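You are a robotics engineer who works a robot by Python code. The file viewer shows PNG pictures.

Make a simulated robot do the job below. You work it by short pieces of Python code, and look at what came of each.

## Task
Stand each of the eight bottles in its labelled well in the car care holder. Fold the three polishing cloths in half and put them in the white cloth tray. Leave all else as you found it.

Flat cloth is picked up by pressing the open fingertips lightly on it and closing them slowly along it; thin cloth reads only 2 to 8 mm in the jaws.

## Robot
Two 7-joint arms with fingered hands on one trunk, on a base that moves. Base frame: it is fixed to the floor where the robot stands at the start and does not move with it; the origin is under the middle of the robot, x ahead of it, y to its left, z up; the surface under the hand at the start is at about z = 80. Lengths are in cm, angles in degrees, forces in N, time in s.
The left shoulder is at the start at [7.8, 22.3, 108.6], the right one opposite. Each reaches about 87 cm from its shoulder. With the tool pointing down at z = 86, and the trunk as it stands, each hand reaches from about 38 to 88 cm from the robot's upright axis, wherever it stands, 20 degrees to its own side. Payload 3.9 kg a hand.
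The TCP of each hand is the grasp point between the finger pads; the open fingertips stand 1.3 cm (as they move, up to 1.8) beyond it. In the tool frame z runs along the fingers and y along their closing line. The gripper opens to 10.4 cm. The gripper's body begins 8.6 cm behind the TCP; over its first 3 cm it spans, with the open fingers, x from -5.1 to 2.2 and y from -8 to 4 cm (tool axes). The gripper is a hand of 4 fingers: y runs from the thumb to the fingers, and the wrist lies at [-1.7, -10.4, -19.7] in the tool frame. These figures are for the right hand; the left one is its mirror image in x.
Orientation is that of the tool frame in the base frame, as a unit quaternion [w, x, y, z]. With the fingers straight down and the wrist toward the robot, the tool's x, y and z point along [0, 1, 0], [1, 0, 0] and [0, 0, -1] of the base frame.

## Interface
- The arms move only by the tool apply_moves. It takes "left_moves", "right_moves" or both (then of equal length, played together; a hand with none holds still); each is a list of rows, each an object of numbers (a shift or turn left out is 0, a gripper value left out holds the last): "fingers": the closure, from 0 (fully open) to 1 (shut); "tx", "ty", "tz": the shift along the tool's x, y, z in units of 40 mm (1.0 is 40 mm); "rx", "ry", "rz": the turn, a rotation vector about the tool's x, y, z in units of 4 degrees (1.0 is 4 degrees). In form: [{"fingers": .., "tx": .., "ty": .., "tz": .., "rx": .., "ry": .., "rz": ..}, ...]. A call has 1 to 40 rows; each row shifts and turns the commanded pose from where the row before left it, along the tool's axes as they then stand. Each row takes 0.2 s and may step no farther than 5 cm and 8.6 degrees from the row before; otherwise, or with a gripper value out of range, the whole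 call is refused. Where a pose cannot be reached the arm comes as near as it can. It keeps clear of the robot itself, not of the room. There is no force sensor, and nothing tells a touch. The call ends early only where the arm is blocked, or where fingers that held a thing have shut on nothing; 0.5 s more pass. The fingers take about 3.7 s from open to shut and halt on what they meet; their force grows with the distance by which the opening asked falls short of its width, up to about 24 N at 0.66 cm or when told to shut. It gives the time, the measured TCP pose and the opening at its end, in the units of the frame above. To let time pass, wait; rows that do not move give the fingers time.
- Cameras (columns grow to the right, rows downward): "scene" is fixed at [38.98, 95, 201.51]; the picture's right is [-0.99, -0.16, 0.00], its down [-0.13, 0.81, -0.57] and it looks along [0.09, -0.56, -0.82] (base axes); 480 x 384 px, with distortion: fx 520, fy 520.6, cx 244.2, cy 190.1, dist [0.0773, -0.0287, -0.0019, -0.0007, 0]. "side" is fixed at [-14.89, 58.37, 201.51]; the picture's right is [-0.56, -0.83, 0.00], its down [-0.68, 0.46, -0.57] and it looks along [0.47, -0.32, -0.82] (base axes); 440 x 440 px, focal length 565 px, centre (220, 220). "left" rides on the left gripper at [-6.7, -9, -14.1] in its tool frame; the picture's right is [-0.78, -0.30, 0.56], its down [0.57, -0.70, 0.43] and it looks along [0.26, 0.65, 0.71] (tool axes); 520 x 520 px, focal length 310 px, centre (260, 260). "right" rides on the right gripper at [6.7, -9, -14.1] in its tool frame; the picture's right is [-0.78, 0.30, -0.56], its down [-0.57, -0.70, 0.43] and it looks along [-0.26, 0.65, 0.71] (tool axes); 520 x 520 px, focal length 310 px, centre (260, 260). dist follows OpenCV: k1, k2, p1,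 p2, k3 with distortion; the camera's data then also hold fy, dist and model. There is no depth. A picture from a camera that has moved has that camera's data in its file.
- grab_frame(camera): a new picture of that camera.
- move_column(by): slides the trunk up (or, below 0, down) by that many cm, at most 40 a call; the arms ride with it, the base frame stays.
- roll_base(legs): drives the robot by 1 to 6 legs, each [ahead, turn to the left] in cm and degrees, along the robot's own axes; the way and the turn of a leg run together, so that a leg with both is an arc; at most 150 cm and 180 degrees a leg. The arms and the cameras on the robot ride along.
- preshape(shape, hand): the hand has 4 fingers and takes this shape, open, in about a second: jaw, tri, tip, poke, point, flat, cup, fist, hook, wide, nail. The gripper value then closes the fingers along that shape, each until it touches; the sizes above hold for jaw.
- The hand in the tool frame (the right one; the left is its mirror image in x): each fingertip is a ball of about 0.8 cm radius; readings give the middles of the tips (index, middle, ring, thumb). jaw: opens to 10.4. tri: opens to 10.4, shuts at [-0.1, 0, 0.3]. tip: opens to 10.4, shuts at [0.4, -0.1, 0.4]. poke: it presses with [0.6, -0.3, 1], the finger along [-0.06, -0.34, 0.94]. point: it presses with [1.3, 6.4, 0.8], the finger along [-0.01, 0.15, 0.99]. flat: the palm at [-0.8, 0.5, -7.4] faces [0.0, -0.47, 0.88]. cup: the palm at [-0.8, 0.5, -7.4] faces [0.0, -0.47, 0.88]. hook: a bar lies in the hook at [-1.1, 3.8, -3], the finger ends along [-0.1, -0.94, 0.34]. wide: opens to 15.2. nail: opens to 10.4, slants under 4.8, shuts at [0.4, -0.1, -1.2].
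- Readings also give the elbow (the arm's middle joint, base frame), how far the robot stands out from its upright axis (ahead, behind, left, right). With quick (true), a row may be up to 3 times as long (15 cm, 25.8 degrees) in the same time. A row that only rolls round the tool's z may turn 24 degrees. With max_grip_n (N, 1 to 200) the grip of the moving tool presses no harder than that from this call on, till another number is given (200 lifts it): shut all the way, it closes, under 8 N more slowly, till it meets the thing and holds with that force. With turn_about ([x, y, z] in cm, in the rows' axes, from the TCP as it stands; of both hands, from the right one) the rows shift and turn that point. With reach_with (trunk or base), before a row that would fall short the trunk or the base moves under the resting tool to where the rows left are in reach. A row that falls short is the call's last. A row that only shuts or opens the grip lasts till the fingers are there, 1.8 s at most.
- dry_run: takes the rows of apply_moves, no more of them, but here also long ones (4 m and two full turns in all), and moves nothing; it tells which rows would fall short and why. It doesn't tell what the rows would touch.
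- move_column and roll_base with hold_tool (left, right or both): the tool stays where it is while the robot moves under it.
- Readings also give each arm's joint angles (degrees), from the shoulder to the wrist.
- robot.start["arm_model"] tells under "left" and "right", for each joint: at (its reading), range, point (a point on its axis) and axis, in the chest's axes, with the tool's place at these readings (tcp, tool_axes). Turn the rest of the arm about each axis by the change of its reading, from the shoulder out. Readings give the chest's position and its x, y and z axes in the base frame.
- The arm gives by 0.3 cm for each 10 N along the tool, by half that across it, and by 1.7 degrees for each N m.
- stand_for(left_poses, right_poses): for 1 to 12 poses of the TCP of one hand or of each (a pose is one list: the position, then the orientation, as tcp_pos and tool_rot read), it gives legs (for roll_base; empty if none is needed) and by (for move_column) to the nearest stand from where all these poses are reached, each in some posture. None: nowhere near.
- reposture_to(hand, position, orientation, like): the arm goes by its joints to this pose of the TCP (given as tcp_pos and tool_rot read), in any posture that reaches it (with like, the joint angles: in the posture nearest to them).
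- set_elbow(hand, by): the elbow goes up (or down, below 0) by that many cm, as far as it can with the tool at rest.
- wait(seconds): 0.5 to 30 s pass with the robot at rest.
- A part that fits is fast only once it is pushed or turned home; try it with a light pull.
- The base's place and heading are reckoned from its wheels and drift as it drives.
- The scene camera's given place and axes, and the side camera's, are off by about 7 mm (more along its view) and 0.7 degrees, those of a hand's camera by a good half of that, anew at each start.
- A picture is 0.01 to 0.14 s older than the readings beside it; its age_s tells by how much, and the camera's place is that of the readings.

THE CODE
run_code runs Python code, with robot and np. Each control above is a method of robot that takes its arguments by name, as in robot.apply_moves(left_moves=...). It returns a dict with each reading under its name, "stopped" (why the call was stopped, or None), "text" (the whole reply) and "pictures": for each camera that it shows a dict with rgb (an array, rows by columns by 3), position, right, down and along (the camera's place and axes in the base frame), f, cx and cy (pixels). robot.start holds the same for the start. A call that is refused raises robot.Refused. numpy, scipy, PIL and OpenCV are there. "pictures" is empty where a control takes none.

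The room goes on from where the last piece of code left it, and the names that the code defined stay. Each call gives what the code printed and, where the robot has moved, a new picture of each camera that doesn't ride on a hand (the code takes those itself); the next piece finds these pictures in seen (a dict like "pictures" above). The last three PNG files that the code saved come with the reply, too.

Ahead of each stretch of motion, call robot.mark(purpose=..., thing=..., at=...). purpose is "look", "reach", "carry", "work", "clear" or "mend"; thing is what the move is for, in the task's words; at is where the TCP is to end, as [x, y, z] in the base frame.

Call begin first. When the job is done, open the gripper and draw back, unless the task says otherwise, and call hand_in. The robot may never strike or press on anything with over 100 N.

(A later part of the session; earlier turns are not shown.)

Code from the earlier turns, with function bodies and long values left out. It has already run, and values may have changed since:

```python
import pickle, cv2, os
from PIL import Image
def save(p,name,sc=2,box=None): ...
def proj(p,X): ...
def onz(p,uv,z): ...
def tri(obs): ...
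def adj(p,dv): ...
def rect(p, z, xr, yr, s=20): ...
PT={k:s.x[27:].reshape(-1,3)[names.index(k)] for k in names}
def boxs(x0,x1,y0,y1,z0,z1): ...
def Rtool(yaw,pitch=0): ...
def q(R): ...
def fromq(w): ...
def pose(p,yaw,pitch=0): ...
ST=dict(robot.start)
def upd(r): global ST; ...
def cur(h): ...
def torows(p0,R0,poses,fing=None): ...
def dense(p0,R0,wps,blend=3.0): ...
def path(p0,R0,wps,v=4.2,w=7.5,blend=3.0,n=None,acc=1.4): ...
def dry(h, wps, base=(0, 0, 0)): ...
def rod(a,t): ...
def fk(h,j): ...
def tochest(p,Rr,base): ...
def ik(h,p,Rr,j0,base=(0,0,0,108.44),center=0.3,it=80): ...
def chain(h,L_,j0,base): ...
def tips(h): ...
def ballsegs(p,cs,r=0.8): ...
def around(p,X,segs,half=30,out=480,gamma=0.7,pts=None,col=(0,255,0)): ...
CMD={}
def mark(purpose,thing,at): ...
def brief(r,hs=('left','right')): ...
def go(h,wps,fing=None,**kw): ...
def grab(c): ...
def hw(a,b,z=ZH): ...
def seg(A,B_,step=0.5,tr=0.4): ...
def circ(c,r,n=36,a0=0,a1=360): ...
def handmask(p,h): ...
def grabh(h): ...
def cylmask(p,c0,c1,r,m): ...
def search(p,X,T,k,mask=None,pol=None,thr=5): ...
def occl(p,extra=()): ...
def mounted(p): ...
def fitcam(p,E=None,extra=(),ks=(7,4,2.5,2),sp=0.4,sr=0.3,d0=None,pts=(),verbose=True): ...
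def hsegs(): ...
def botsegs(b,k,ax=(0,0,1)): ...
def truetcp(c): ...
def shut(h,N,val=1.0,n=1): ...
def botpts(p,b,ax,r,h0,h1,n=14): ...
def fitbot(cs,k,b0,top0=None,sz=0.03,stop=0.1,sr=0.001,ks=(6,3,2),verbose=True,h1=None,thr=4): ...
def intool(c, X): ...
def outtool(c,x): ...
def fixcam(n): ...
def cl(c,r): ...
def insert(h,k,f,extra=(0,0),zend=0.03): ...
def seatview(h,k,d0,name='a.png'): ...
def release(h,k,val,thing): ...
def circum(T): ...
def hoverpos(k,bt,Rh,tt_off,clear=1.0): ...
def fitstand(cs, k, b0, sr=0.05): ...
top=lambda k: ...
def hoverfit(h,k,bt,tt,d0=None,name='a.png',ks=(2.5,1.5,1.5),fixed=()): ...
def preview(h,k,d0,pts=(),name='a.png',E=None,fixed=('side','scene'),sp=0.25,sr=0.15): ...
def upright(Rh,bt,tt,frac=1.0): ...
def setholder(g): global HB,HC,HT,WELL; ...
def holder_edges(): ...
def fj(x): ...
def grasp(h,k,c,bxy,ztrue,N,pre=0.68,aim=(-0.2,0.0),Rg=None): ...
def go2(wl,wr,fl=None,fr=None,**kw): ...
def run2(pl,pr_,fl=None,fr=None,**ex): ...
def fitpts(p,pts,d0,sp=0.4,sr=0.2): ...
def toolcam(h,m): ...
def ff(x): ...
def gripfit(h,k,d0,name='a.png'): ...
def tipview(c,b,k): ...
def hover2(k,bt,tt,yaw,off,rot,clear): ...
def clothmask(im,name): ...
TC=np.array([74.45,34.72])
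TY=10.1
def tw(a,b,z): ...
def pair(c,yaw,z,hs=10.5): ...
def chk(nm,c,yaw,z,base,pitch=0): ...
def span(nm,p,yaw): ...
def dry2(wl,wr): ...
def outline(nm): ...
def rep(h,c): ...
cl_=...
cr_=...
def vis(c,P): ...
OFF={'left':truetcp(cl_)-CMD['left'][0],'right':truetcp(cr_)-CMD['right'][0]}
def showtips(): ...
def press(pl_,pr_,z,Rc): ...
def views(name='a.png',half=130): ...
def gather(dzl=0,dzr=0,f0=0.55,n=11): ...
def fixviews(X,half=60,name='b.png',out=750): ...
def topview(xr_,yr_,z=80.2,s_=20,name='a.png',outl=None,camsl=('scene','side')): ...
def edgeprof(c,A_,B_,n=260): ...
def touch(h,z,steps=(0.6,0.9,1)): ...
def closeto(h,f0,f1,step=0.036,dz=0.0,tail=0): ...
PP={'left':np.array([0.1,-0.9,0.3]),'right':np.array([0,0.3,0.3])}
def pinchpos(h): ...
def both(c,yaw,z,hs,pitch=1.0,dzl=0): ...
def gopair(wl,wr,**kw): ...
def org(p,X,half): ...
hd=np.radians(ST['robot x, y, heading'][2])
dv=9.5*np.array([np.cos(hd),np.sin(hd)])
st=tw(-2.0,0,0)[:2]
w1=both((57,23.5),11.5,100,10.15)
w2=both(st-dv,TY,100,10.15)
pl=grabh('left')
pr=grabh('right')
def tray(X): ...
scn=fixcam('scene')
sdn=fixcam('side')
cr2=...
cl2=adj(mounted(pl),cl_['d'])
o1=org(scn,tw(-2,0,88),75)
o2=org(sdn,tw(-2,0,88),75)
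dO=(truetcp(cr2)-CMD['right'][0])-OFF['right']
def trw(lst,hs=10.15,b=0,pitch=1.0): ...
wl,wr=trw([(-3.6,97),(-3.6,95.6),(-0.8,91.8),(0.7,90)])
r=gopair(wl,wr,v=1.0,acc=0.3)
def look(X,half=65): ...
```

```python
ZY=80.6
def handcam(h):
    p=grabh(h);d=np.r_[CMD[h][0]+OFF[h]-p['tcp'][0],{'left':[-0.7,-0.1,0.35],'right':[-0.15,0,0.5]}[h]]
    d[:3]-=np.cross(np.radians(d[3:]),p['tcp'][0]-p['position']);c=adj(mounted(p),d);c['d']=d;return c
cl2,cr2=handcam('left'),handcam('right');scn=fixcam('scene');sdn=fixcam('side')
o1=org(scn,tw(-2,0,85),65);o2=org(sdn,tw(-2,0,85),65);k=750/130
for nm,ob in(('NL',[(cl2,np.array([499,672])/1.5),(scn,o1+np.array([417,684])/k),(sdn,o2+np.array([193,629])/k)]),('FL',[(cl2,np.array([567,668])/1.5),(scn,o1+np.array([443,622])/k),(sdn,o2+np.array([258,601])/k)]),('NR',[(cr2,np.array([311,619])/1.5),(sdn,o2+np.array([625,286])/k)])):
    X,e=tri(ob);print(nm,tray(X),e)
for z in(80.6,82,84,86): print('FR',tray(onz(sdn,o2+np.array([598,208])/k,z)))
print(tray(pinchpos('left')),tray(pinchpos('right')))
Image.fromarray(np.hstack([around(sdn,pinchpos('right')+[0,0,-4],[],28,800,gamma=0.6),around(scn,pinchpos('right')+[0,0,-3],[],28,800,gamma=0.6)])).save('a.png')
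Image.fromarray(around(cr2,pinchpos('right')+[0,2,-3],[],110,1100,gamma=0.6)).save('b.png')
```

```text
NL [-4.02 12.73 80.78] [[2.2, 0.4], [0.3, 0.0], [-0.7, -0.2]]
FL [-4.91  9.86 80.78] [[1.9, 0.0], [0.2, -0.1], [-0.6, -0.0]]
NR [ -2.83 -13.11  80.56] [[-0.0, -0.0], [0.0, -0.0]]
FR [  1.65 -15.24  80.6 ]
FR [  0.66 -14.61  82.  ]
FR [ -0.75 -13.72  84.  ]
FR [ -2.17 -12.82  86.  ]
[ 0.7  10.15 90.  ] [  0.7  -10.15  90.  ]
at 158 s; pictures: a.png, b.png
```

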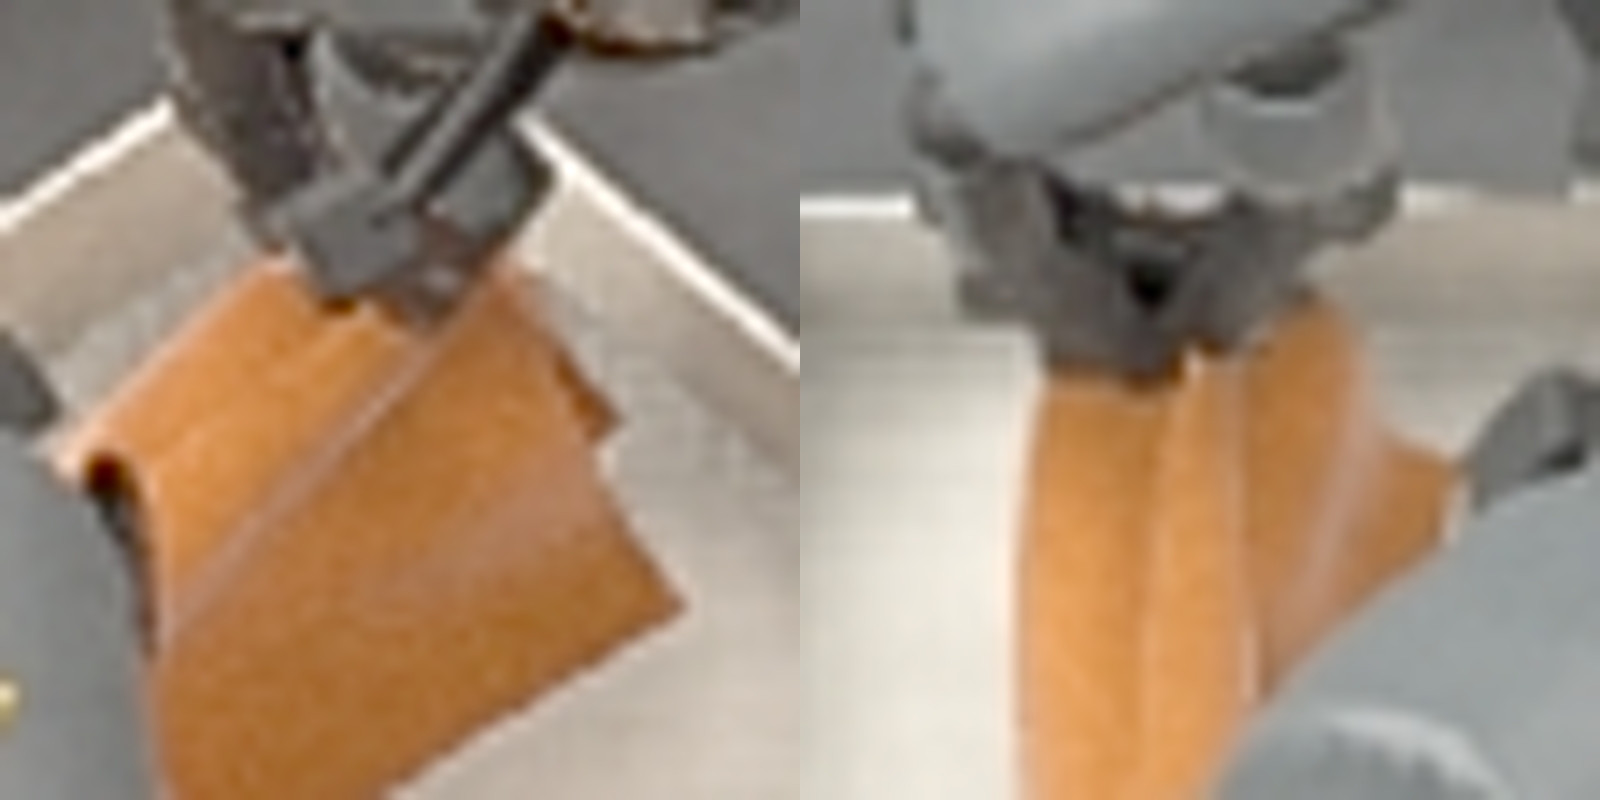

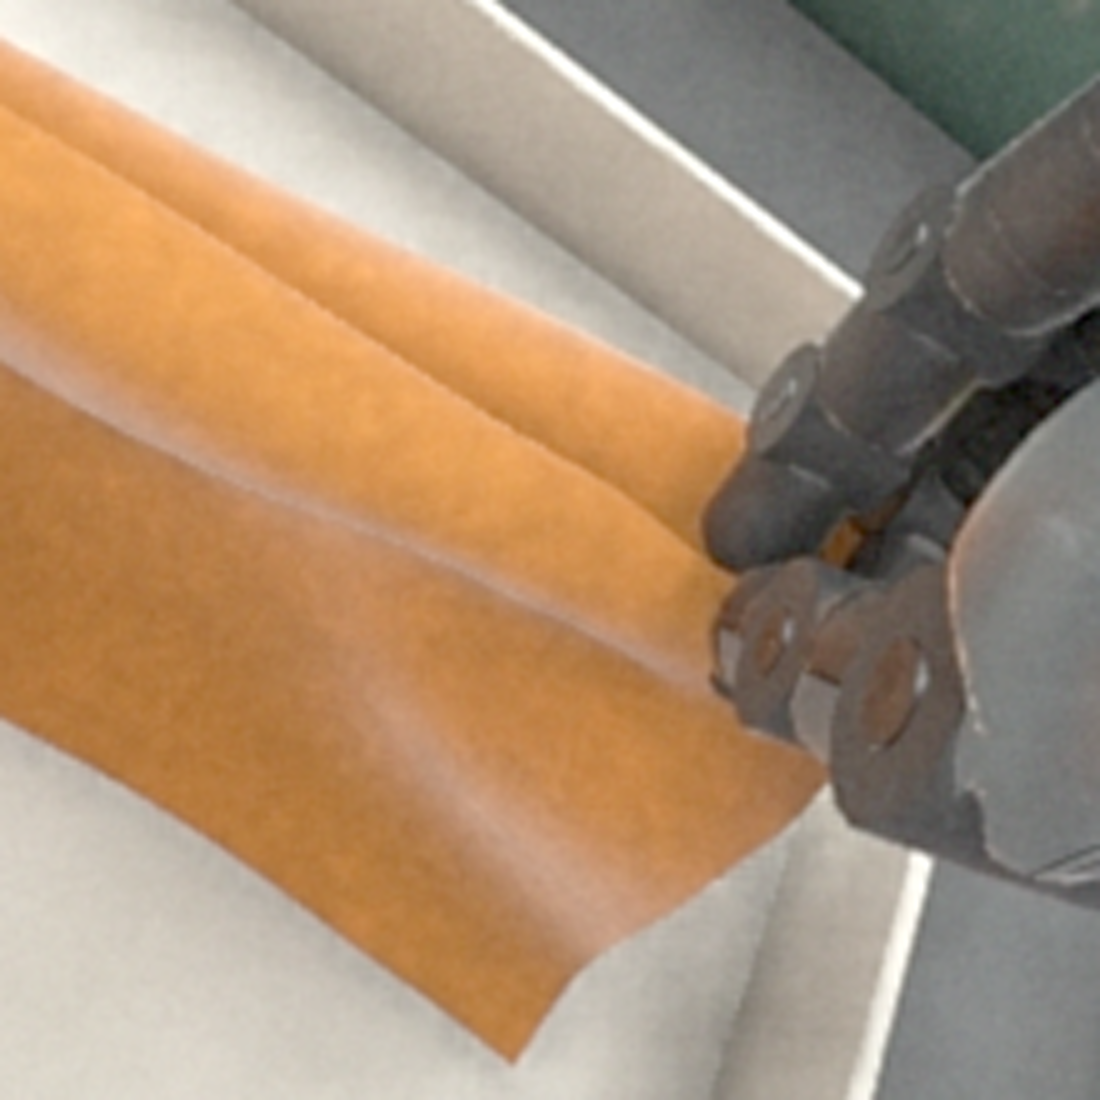

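```python
import inspect
look(tw(0,0,84),75)
showtips()
for h in('left','right'): print(h,tray(pinchpos(h)),cur(h)[0]-CMD[h][0])
```

```text
left [[-0.75, -0.03, 0.3], [1.09, -0.62, 0.03], [-0.1, -1.42, 0.19]] w 0.0
right [[0.81, 0.99, 0.37], [-1.09, 0.71, 0.32], [0.1, -0.3, -0.05]] w 0.43
left [ 0.7  10.15 90.  ] [ 0.   -0.03  0.08]
right [  0.7  -10.15  90.  ] [-0.07 -0.03  0.08]
at 158 s; pictures: b.png, a.png
```

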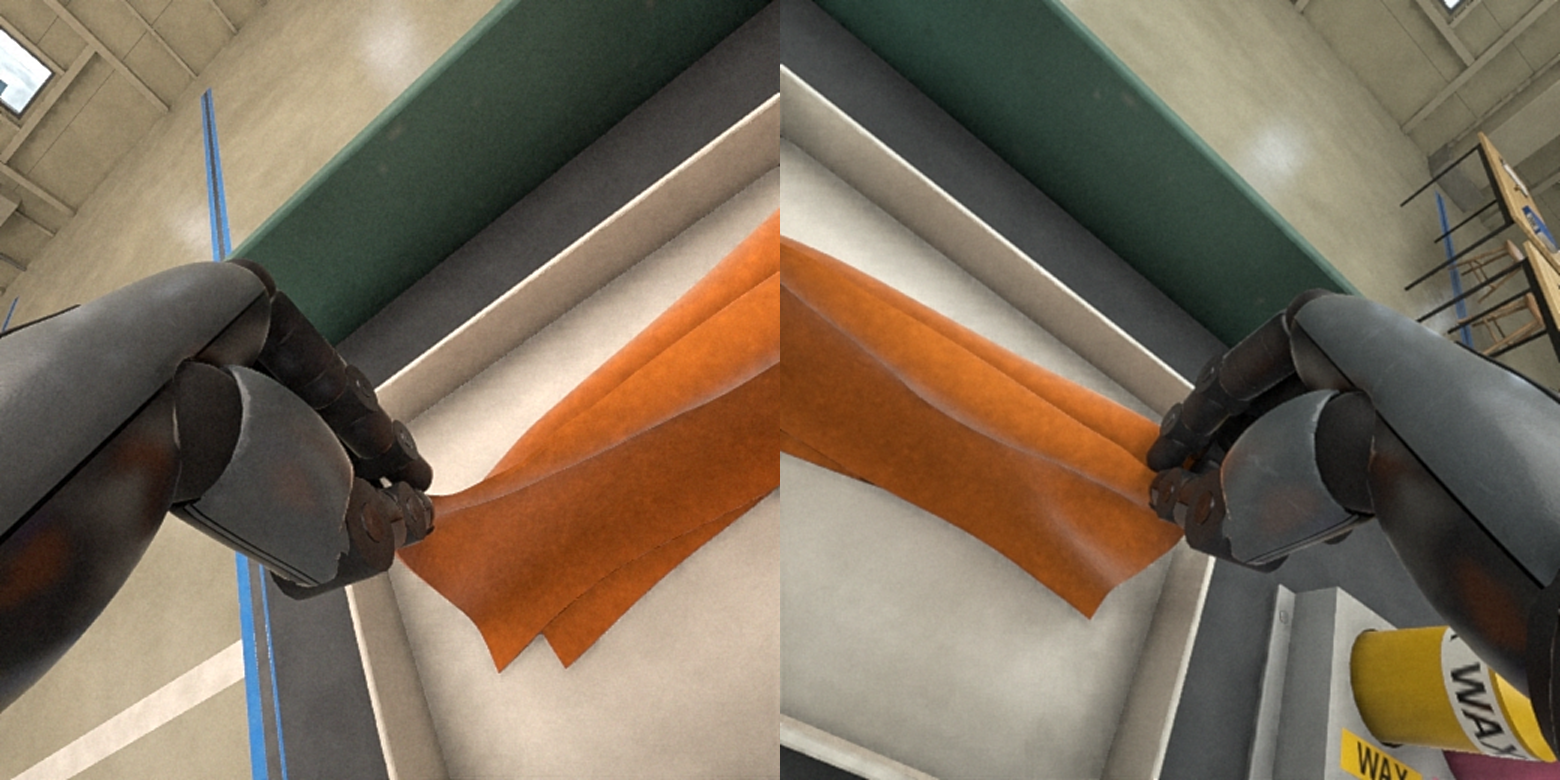

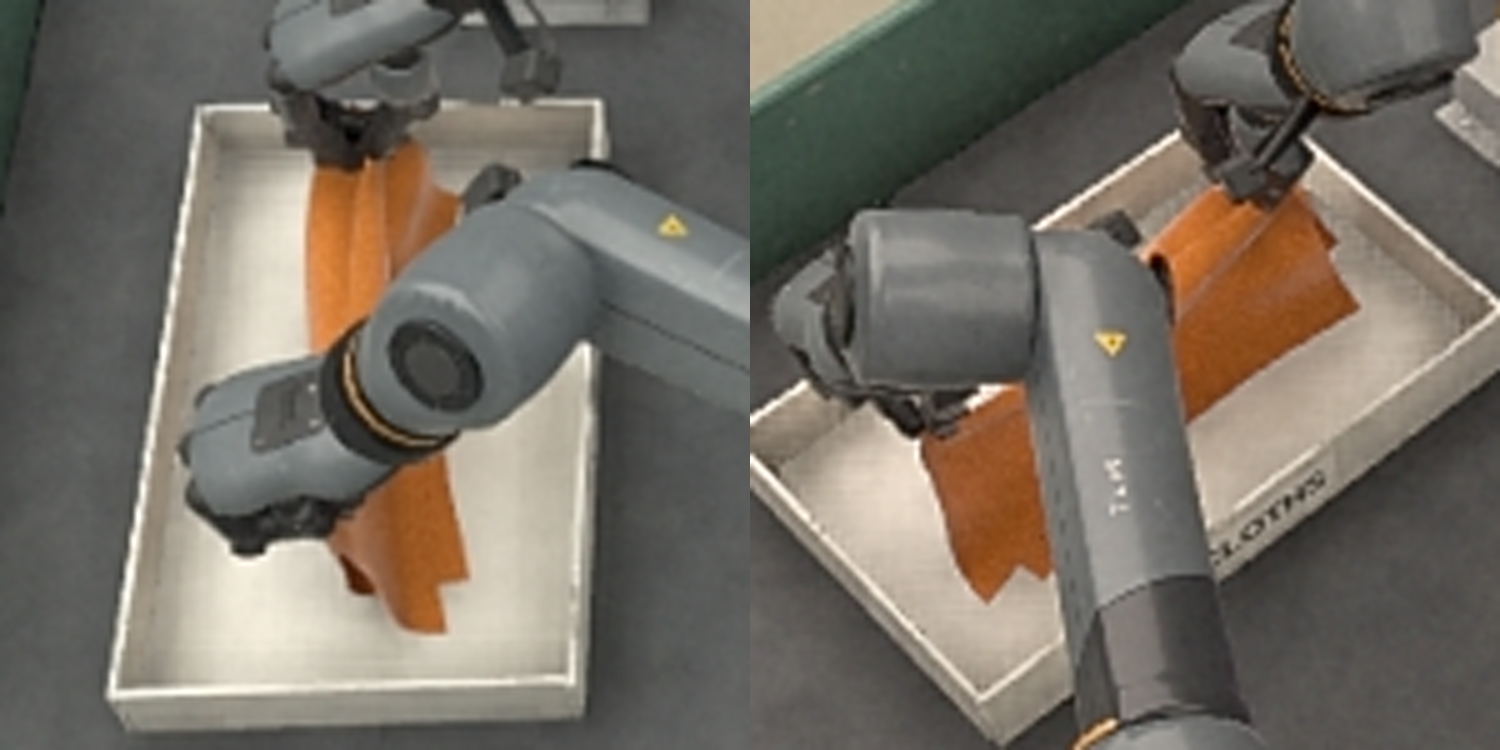

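```python
def pw(h,a,b,z,yaw=TY,pitch=1.0):
    Rr=Rtool(yaw,pitch);return (tw(a,b,z)-OFF[h]-Rr.apply(PP[h]),Rr)
wl=[pw('left',0.5,10.4,91.0),pw('left',-0.6,10.9,91.4,TY-2)]
wr=[pw('right',-0.4,-9.85,91.7),pw('right',-5.0,-8.9,92.2,TY-4)]
print(dry2(wl,wr)[:400])
mark('mend','orange polishing cloth',wr[-1][0])
r=gopair(wl,wr,v=1.0,acc=0.4)
look(tw(0,0,84),75)
```

```text
every row is in reach
left fingertips at the last pose, as now bent (base frame): [[73.2, 44.7, 91.3], [72.3, 46.4, 91.6], [72.1, 48.3, 98.0], [71.8, 45.1, 91.4]]
right fingertips at the last pose, as now bent (base frame): [[72.3, 25.3, 92.1], [72.2, 23.4, 92.0], [71.2, 21.3, 98.8], [71.1, 24.5, 92.3]]
t 160.6 stopped None chest z 123.38
left [73.2  45.4  91.74] yaw 8.2 zaxis [0.017, 0.007, -1.0] w 0.0 j [42, 44, -45, 90, 40, -59, 34] elb [27.0, 49.0, 110.0] err [-0.05  0.02  0.09]
right [71.29 24.36 92.4 ] yaw 6.3 zaxis [0.018, 0.008, -1.0] w 0.43 j [66, 35, -65, 89, -144, 83, -99] elb [60.0, -13.0, 116.0] err [-0.08  0.01  0.08]
at 161 s; pictures: scene, side, b.png, a.png
```

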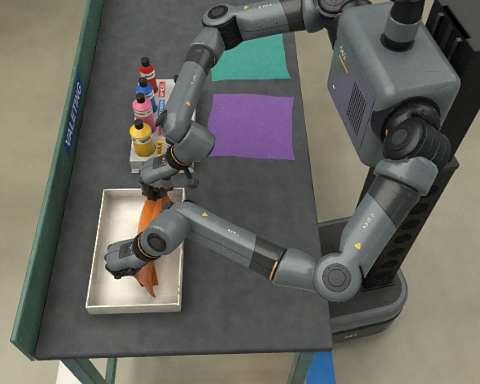

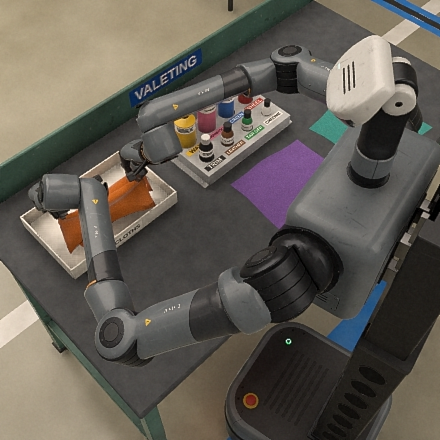

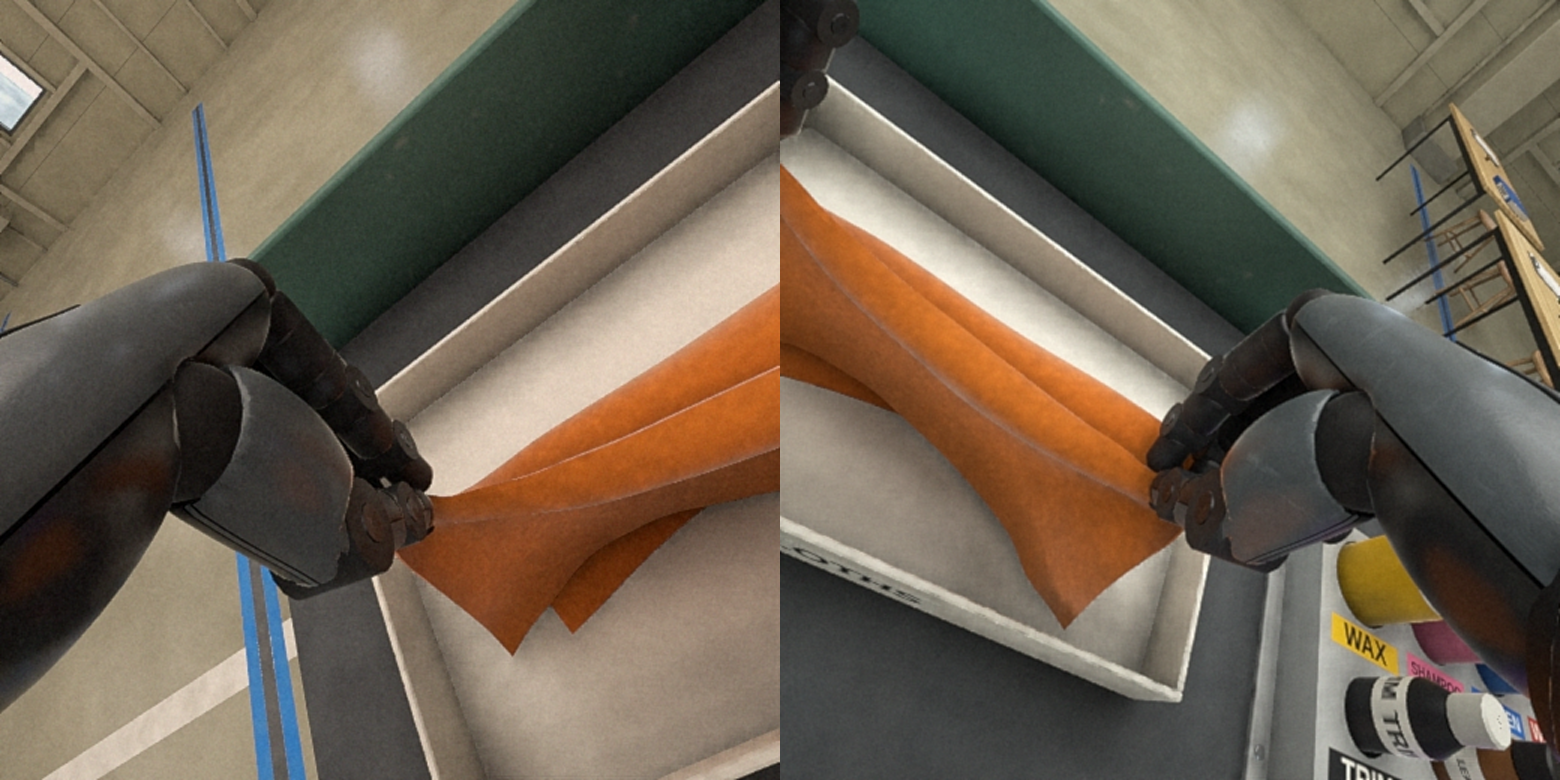

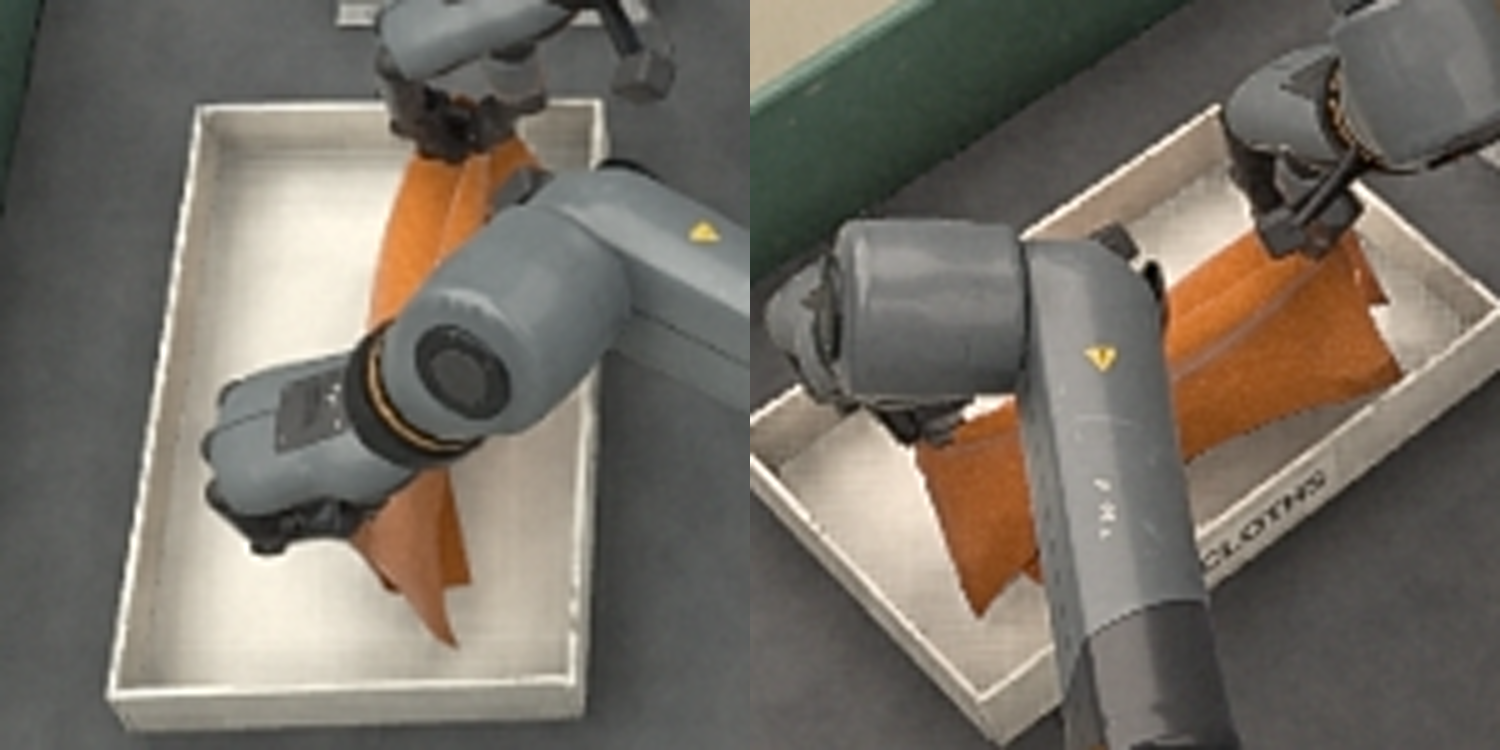

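```python
cs,cd=fixcam('scene'),fixcam('side');cl,cr=handcam('left'),handcam('right')
X0=tw(0,0,84)
def fs(u,v,half=75,X=None): 
    X=X0 if X is None else X
    return (cs,org(cs,X,half)+(np.array([u,v])+.5)*2*half/750-.5)
def fd(u,v,half=75,X=None): 
    X=X0 if X is None else X
    return (cd,org(cd,X,half)+(np.array([u-750,v])+.5)*2*half/750-.5)
def hl(u,v): return (cl,(np.array([u,v])+.5)/1.5-.5)
def hr(u,v): return (cr,(np.array([u-780,v])+.5)/1.5-.5)
for nm,ob in dict(NR=[hr(1066,628),fd(1403,376)],NL=[hl(513,656),fs(457,648),fd(979,619)],FL=[hl(573,633),fs(470,583)]).items():
    X,res=tri(ob);print(nm,tray(X),res)
for z in(80.6,82,83,84,85): print('FR',z,tray(onz(*fd(1390,304),z)))
```

```text
NR [ -9.73 -10.23  83.75] [[1.7, 0.8], [-0.4, 0.3]]
NL [-4.47 13.39 80.74] [[-1.5, -1.4], [0.2, -0.1], [0.3, 0.2]]
FL [-4.93 10.16 81.17] [[-0.4, -0.7], [0.2, 0.0]]
FR 80.6 [ -3.55 -14.37  80.6 ]
FR 82 [ -4.48 -13.75  82.  ]
FR 83 [ -5.15 -13.31  83.  ]
FR 84 [ -5.81 -12.87  84.  ]
FR 85 [ -6.48 -12.43  85.  ]
at 161 s; pictures: none, as the robot has not moved
```

```python
wl=[pw('left',1.2,10.8,89.3,TY-2),pw('left',3.9,10.75,86.9,TY-2),pw('left',5.7,10.7,84.8,TY-2),pw('left',6.5,10.7,83.0,TY-2)]
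wr=[pw('right',-3.4,-9.0,89.5,TY-4),pw('right',0.6,-9.25,87.4,TY-4),pw('right',3.6,-9.45,85.1,TY-4),pw('right',4.9,-9.5,83.0,TY-4)]
print(dry2(wl,wr)[:400])
mark('carry','orange polishing cloth',wr[-1][0])
r=gopair(wl,wr,v=1.2,acc=0.4)
look(X0,75)
```

```text
every row is in reach
left fingertips at the last pose, as now bent (base frame): [[80.2, 45.7, 83.0], [79.4, 47.4, 83.3], [79.2, 49.3, 89.7], [78.9, 46.1, 83.0]]
right fingertips at the last pose, as now bent (base frame): [[82.2, 26.3, 82.9], [82.1, 24.4, 82.9], [81.0, 22.4, 89.6], [80.9, 25.5, 83.1]]
t 164.7 stopped None chest z 123.29
left [80.26 46.42 83.42] yaw 8.3 zaxis [0.018, 0.006, -1.0] w 0.0 j [51, 27, -50, 54, 42, -44, 24] elb [35.0, 43.0, 109.0] err [-0.01 -0.01  0.17]
right [81.16 25.47 83.26] yaw 6.3 zaxis [0.018, 0.005, -1.0] w 0.43 j [64, 23, -65, 55, -147, 62, -111] elb [58.0, -8.0, 113.0] err [-0.06 -0.03  0.14]
at 165 s; pictures: scene, side, b.png, a.png
```

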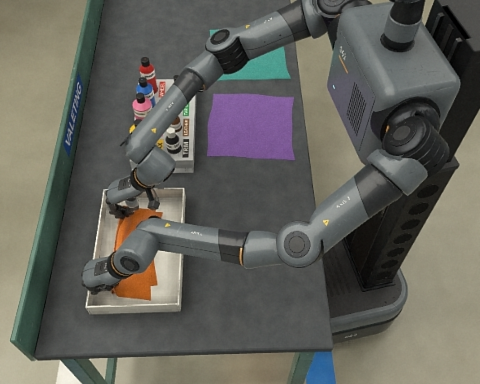

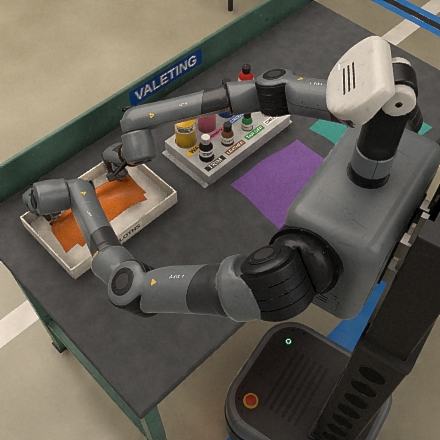

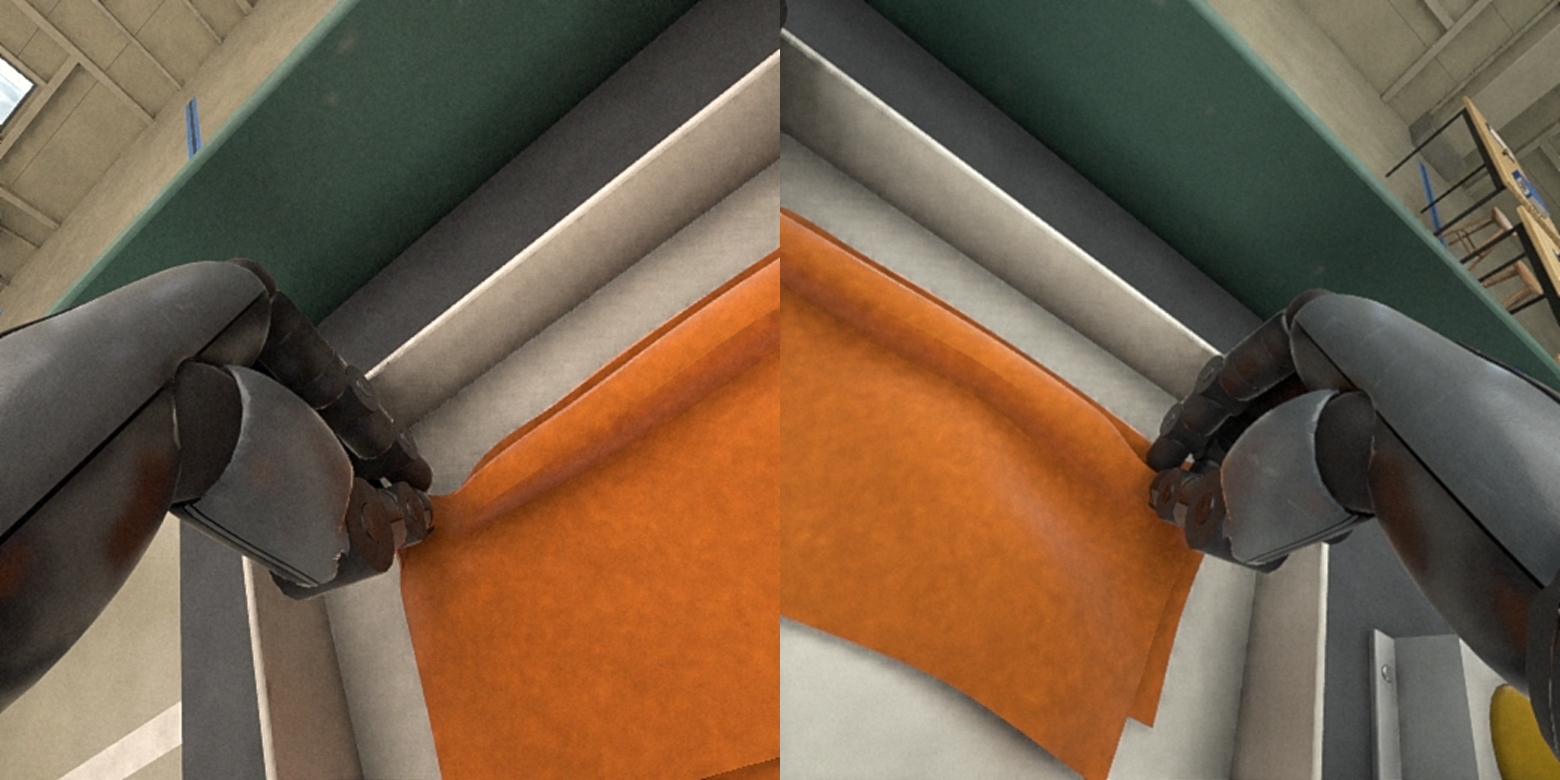

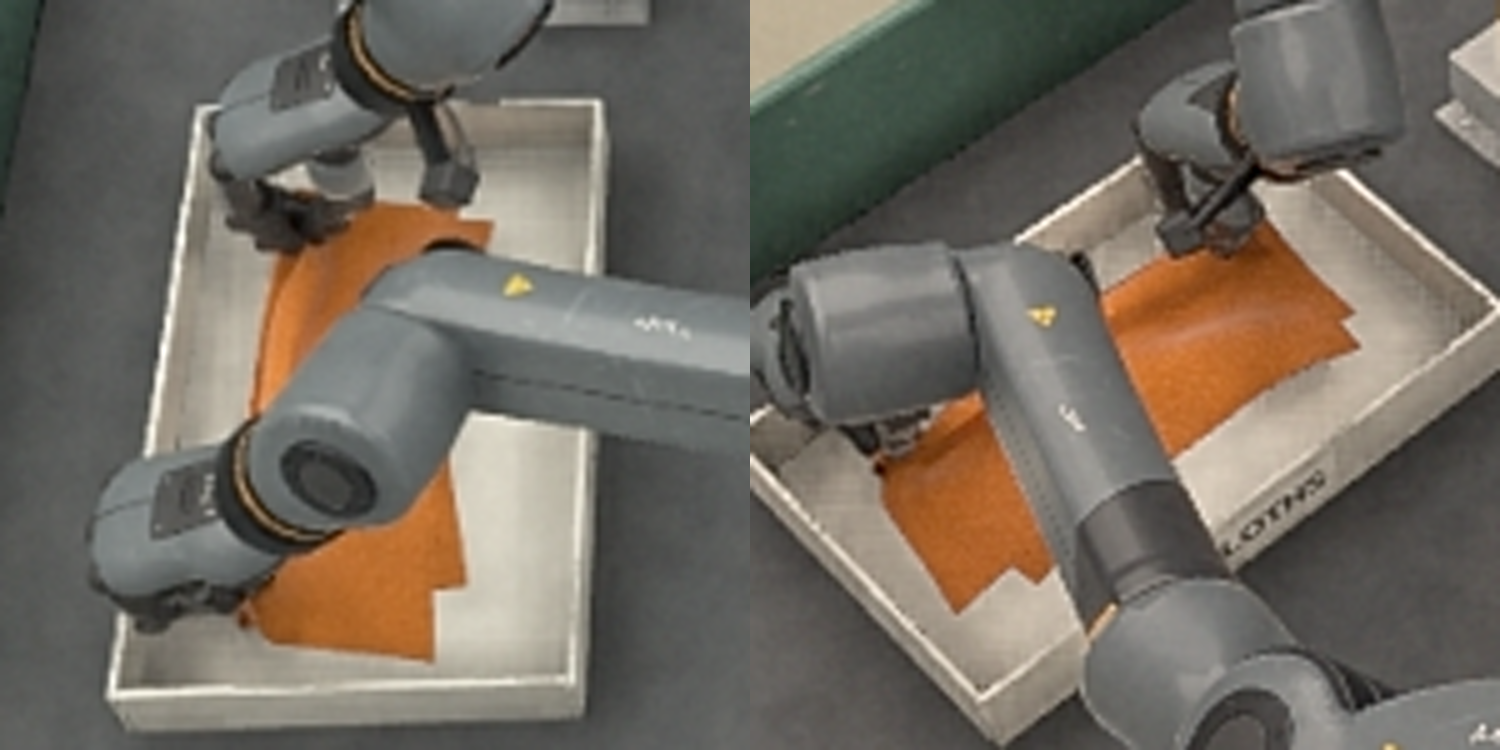

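```python
cs,cd=fixcam('scene'),fixcam('side');cl,cr=handcam('left'),handcam('right')
for nm,ob in dict(NR=[fs(493,222),fd(1361,346)],FR=[hr(1153,728),fd(1356,314)],NL=[fs(434,662),fd(956,615)],FL=[fs(467,585),fd(1036,584)]).items():
    X,res=tri(ob);print(nm,tray(X),res,[tray(onz(*o_,80.8))[:2] for o_ in ob])
c0=tw(0,0,0)
topview((c0[0]-16,c0[0]+16),(c0[1]-20,c0[1]+20),z=80.8,s_=20)
```

```text
NR [ -4.66 -11.41  80.7 ] [[0.1, 0.2], [0.1, -0.2]] [array([ -4.65, -11.4 ]), array([ -4.76, -11.32])]
FR [ -2.87 -12.57  80.76] [[-0.6, 0.0], [0.0, -0.1]] [array([ -2.86, -12.58]), array([ -2.92, -12.53])]
NL [-3.33 14.07 80.66] [[0.0, 0.0], [0.0, -0.0]] [array([-3.35, 14.13]), array([-3.42, 14.1 ])]
FL [-4.68 10.09 80.73] [[0.0, 0.1], [0.0, -0.1]] [array([-4.68, 10.09]), array([-4.75, 10.14])]
at 165 s; pictures: a.png
```

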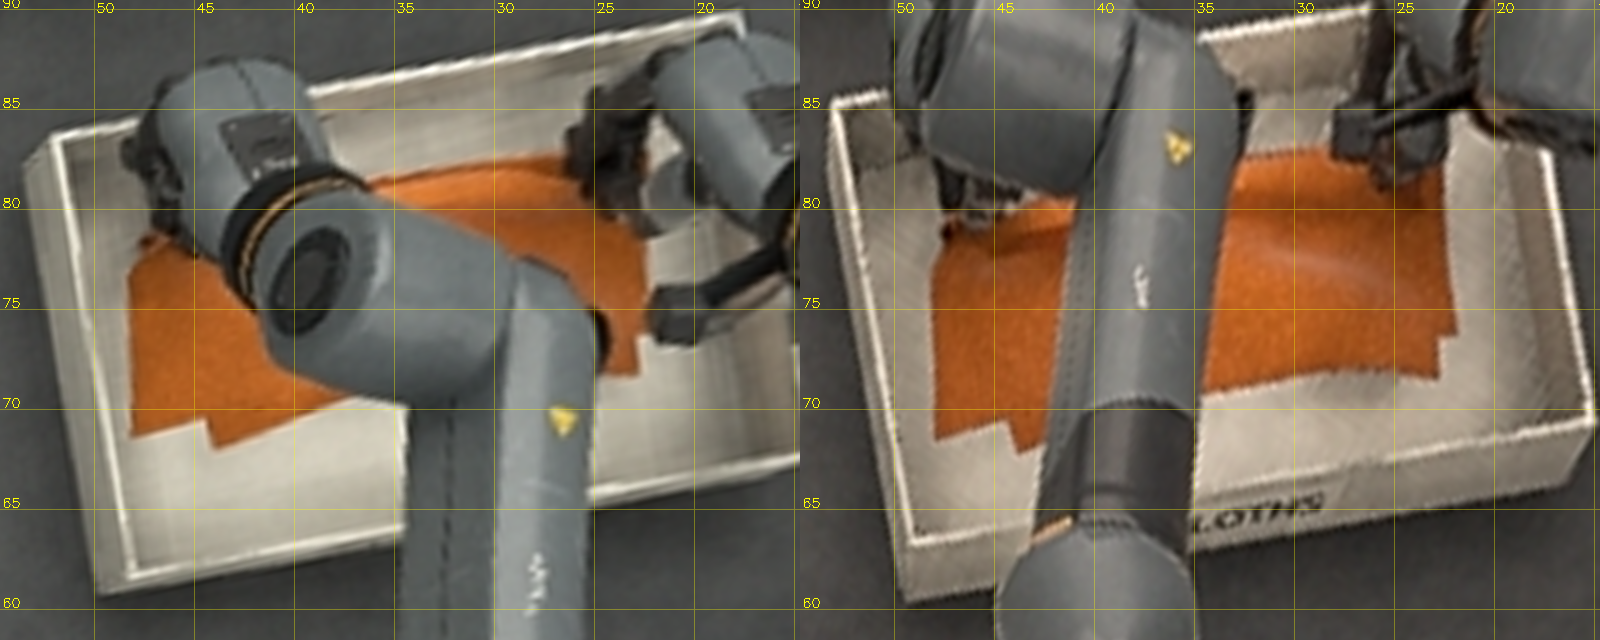

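```python
pl0,Rl=CMD['left'];pr0,Rr_=CMD['right']
ua=tw(1,0,0)-tw(0,0,0);ub=tw(0,1,0)-tw(0,0,0);uz=np.array([0,0,1.])
dl=[(-0.1,0.0),(-0.3,0.1),(-0.5,0.2),(-0.6,0.4),(-0.6,1.0),(-0.7,2.0),(-0.9,3.4),(-1.3,4.8),(-1.9,6.0),(-2.5,6.8),(-2.8,7.1)]
dr=[(0.2,0.0),(0.6,0.1),(0.9,0.2),(1.1,0.4),(1.2,1.0),(1.2,2.0),(1.1,3.4),(0.8,4.8),(0.3,6.0),(-0.2,6.8),(-0.5,7.1)]
PL=[(pl0+a_*ua+z_*uz,Rl) for a_,z_ in dl];PR=[(pr0+a_*ua+z_*uz,Rr_) for a_,z_ in dr]
mark('clear','orange polishing cloth',PR[-1][0])
r=run2(PL,PR,0.8,0.8)
showtips();look(X0,75)
```

```text
t 167.5 stopped None chest z 123.29
left [77.44 45.96 90.48] yaw 8.3 zaxis [0.018, 0.006, -1.0] w 2.26 j [48, 38, -47, 76, 42, -55, 30] elb [31.0, 47.0, 110.0] err [-0.08  0.02  0.13]
right [80.67 25.41 90.32] yaw 6.3 zaxis [0.021, 0.008, -1.0] w 2.15 j [68, 29, -64, 65, -142, 70, -111] elb [59.0, -10.0, 116.0] err [-0.06 -0.    0.1 ]
left [[-0.85, 1.97, 0.43], [1.1, 1.8, 0.37], [0.05, -1.94, 0.34]] w 2.26
right [[0.83, 1.76, 0.46], [-1.13, 1.89, 0.39], [0.06, -1.98, 0.31]] w 2.15
at 168 s; pictures: scene, side, b.png, a.png
```

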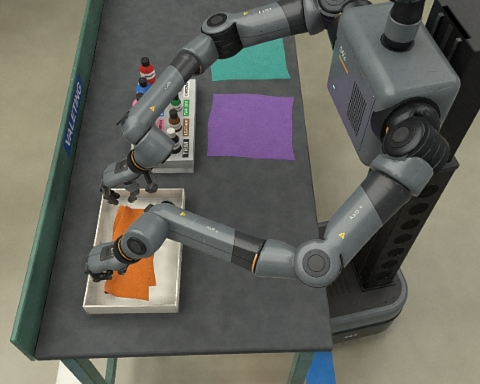

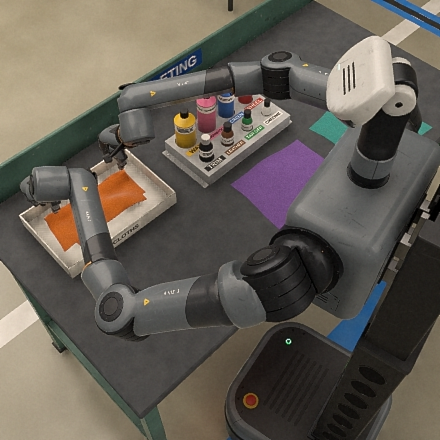

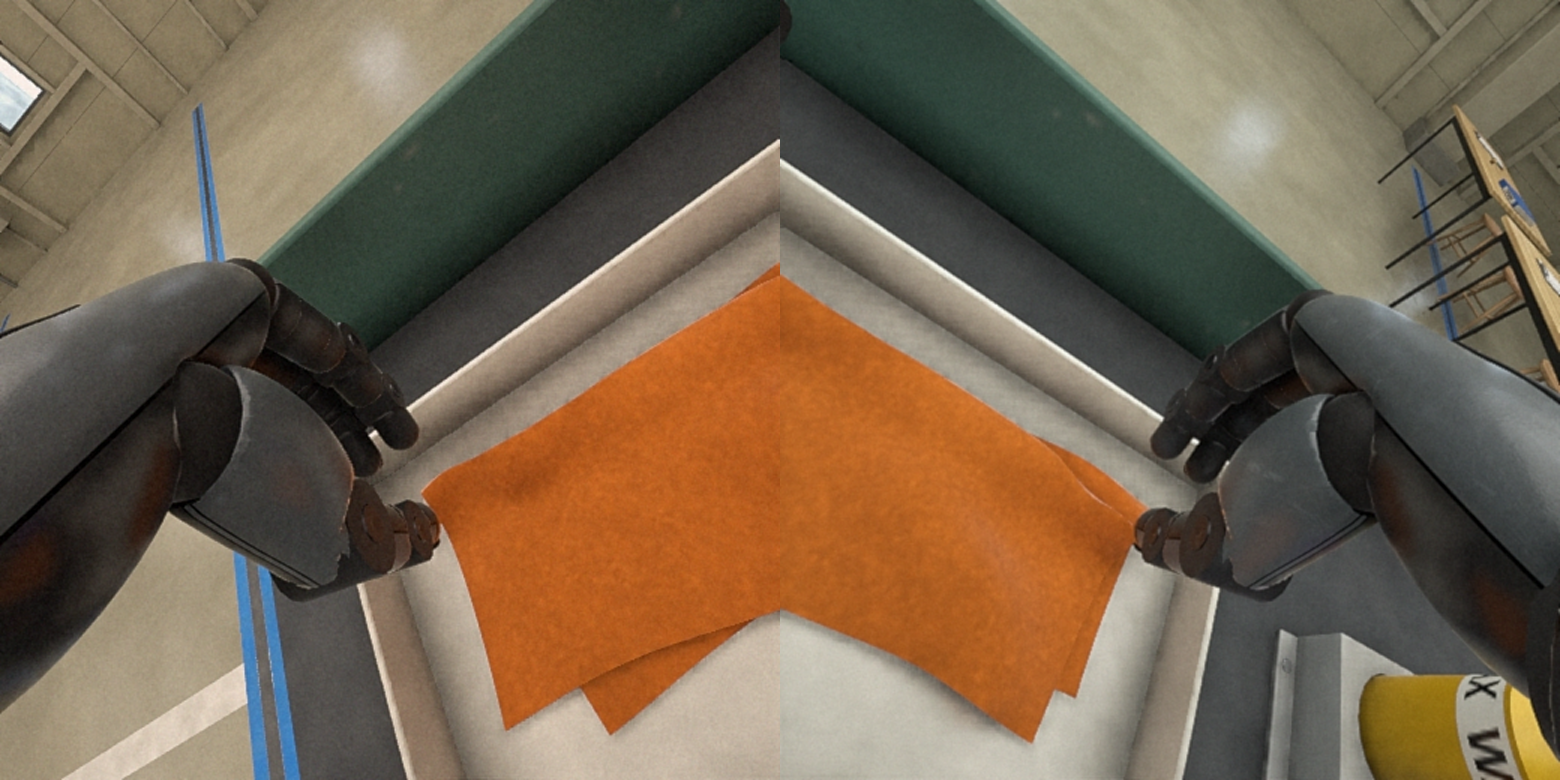

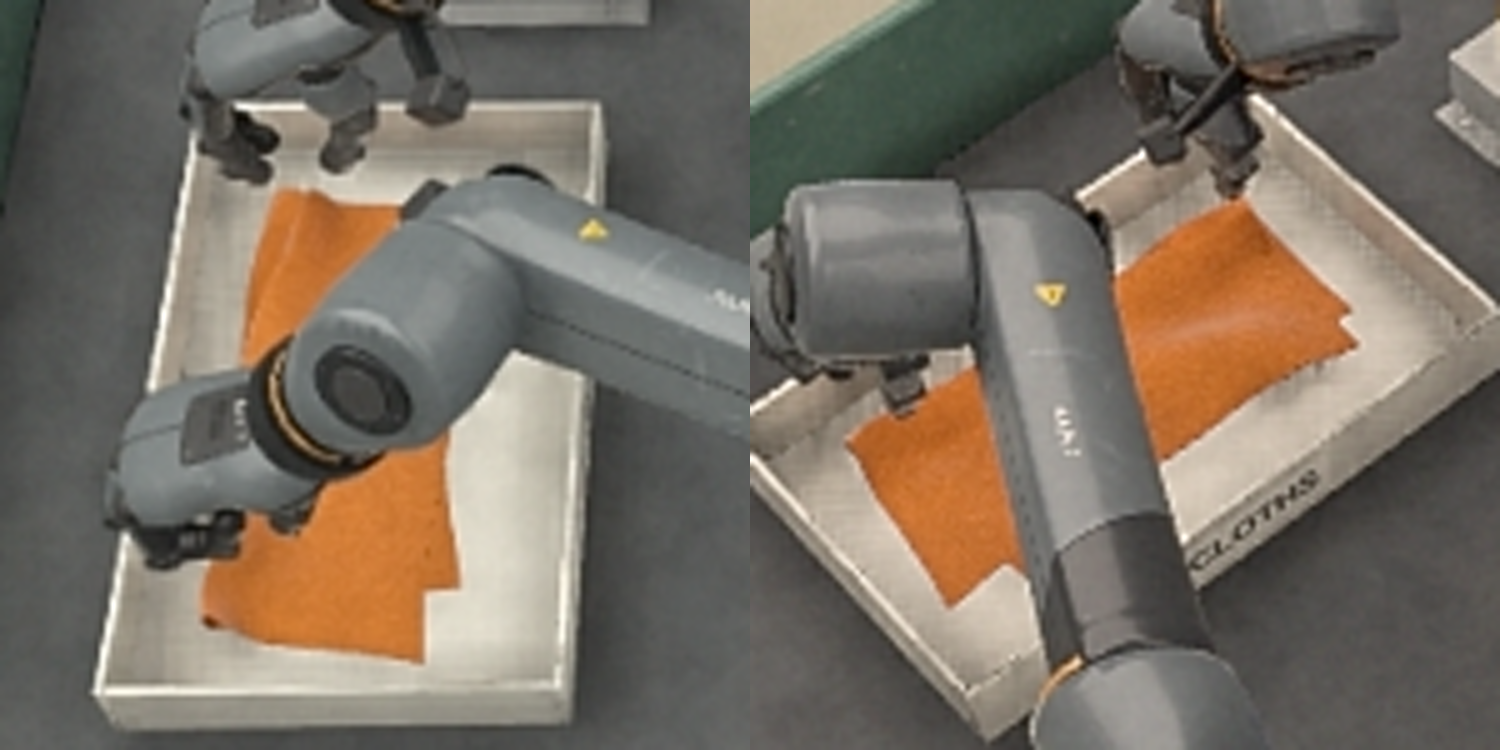

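```python
cs,cd=fixcam('scene'),fixcam('side');cl,cr=handcam('left'),handcam('right')
for nm,ob in dict(NR=[hr(1032,744),fd(1359,346)],FR=[hr(1075,698),fd(1353,312)],NL=[hl(506,731),fs(424,664),fd(950,607)],FL=[hl(611,736),fs(460,587)],foldL=[hl(421,492),fd(846,440)]).items():
    X,res=tri(ob);print(nm,tray(X),res,[tray(onz(*o_,80.8))[:2] for o_ in ob])
for nm,ob in dict(tFL=[fs(95,693)],tNL=[fs(572,684),fd(968,700)],tNR=[fs(599,103)]).items():
    print(nm,[tray(onz(*o_,84.55))[:2] for o_ in ob],tray(PT[nm]))
def enh(p,box,out=780):
    im=np.asarray(p['rgb'])[box[1]:box[3],box[0]:box[2]].astype(np.float32)
    g=cv2.GaussianBlur(im[...,0],(0,0),1.0);m=(im[...,0]>1.6*im[...,2])
    lo,hi=np.percentile(g[m],[1,99.5]);o=np.clip((g-lo)/(hi-lo),0,1)*255
    o=np.where(m[...,None],o[...,None].repeat(3,2),im*[0.5,0.7,1])
    return cv2.resize(o.astype(np.uint8),(out,int(out*im.shape[0]/im.shape[1])),interpolation=cv2.INTER_CUBIC)
Image.fromarray(np.hstack([enh(cl,(260,160,520,520)),enh(cr,(0,160,260,520))])).save('a.png')
```

```text
NR [ -4.69 -11.3   80.83] [[-1.0, -0.4], [0.2, -0.2]] [array([ -4.69, -11.38]), array([ -4.69, -11.24])]
FR [ -2.63 -12.59  80.72] [[-0.7, -0.2], [0.1, -0.2]] [array([ -2.63, -12.62]), array([ -2.7, -12.5])]
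NL [-2.89 14.21 80.98] [[1.7, 0.6], [-0.0, -0.3], [-0.6, 0.2]] [array([-2.81, 14.38]), array([-2.87, 14.21]), array([-2.82, 14.04])]
FL [-4.38 10.36 81.16] [[0.3, 0.4], [-0.1, 0.0]] [array([-4.36, 10.45]), array([-4.34, 10.19])]
foldL [ 7.23 12.51 83.73] [[0.3, 0.3], [-0.1, -0.1]] [array([ 8.98, 13.64]), array([ 9.46, 11.86])]
tFL [array([11.73, 16.71])] [10.98 16.81 84.53]
tNL [array([-10.61,  17.04]), array([-10.23,  17.26])] [-11.28  16.86  84.53]
tNR [array([-10.6 , -16.59])] [-10.9  -16.83  84.51]
at 168 s; pictures: a.png
```

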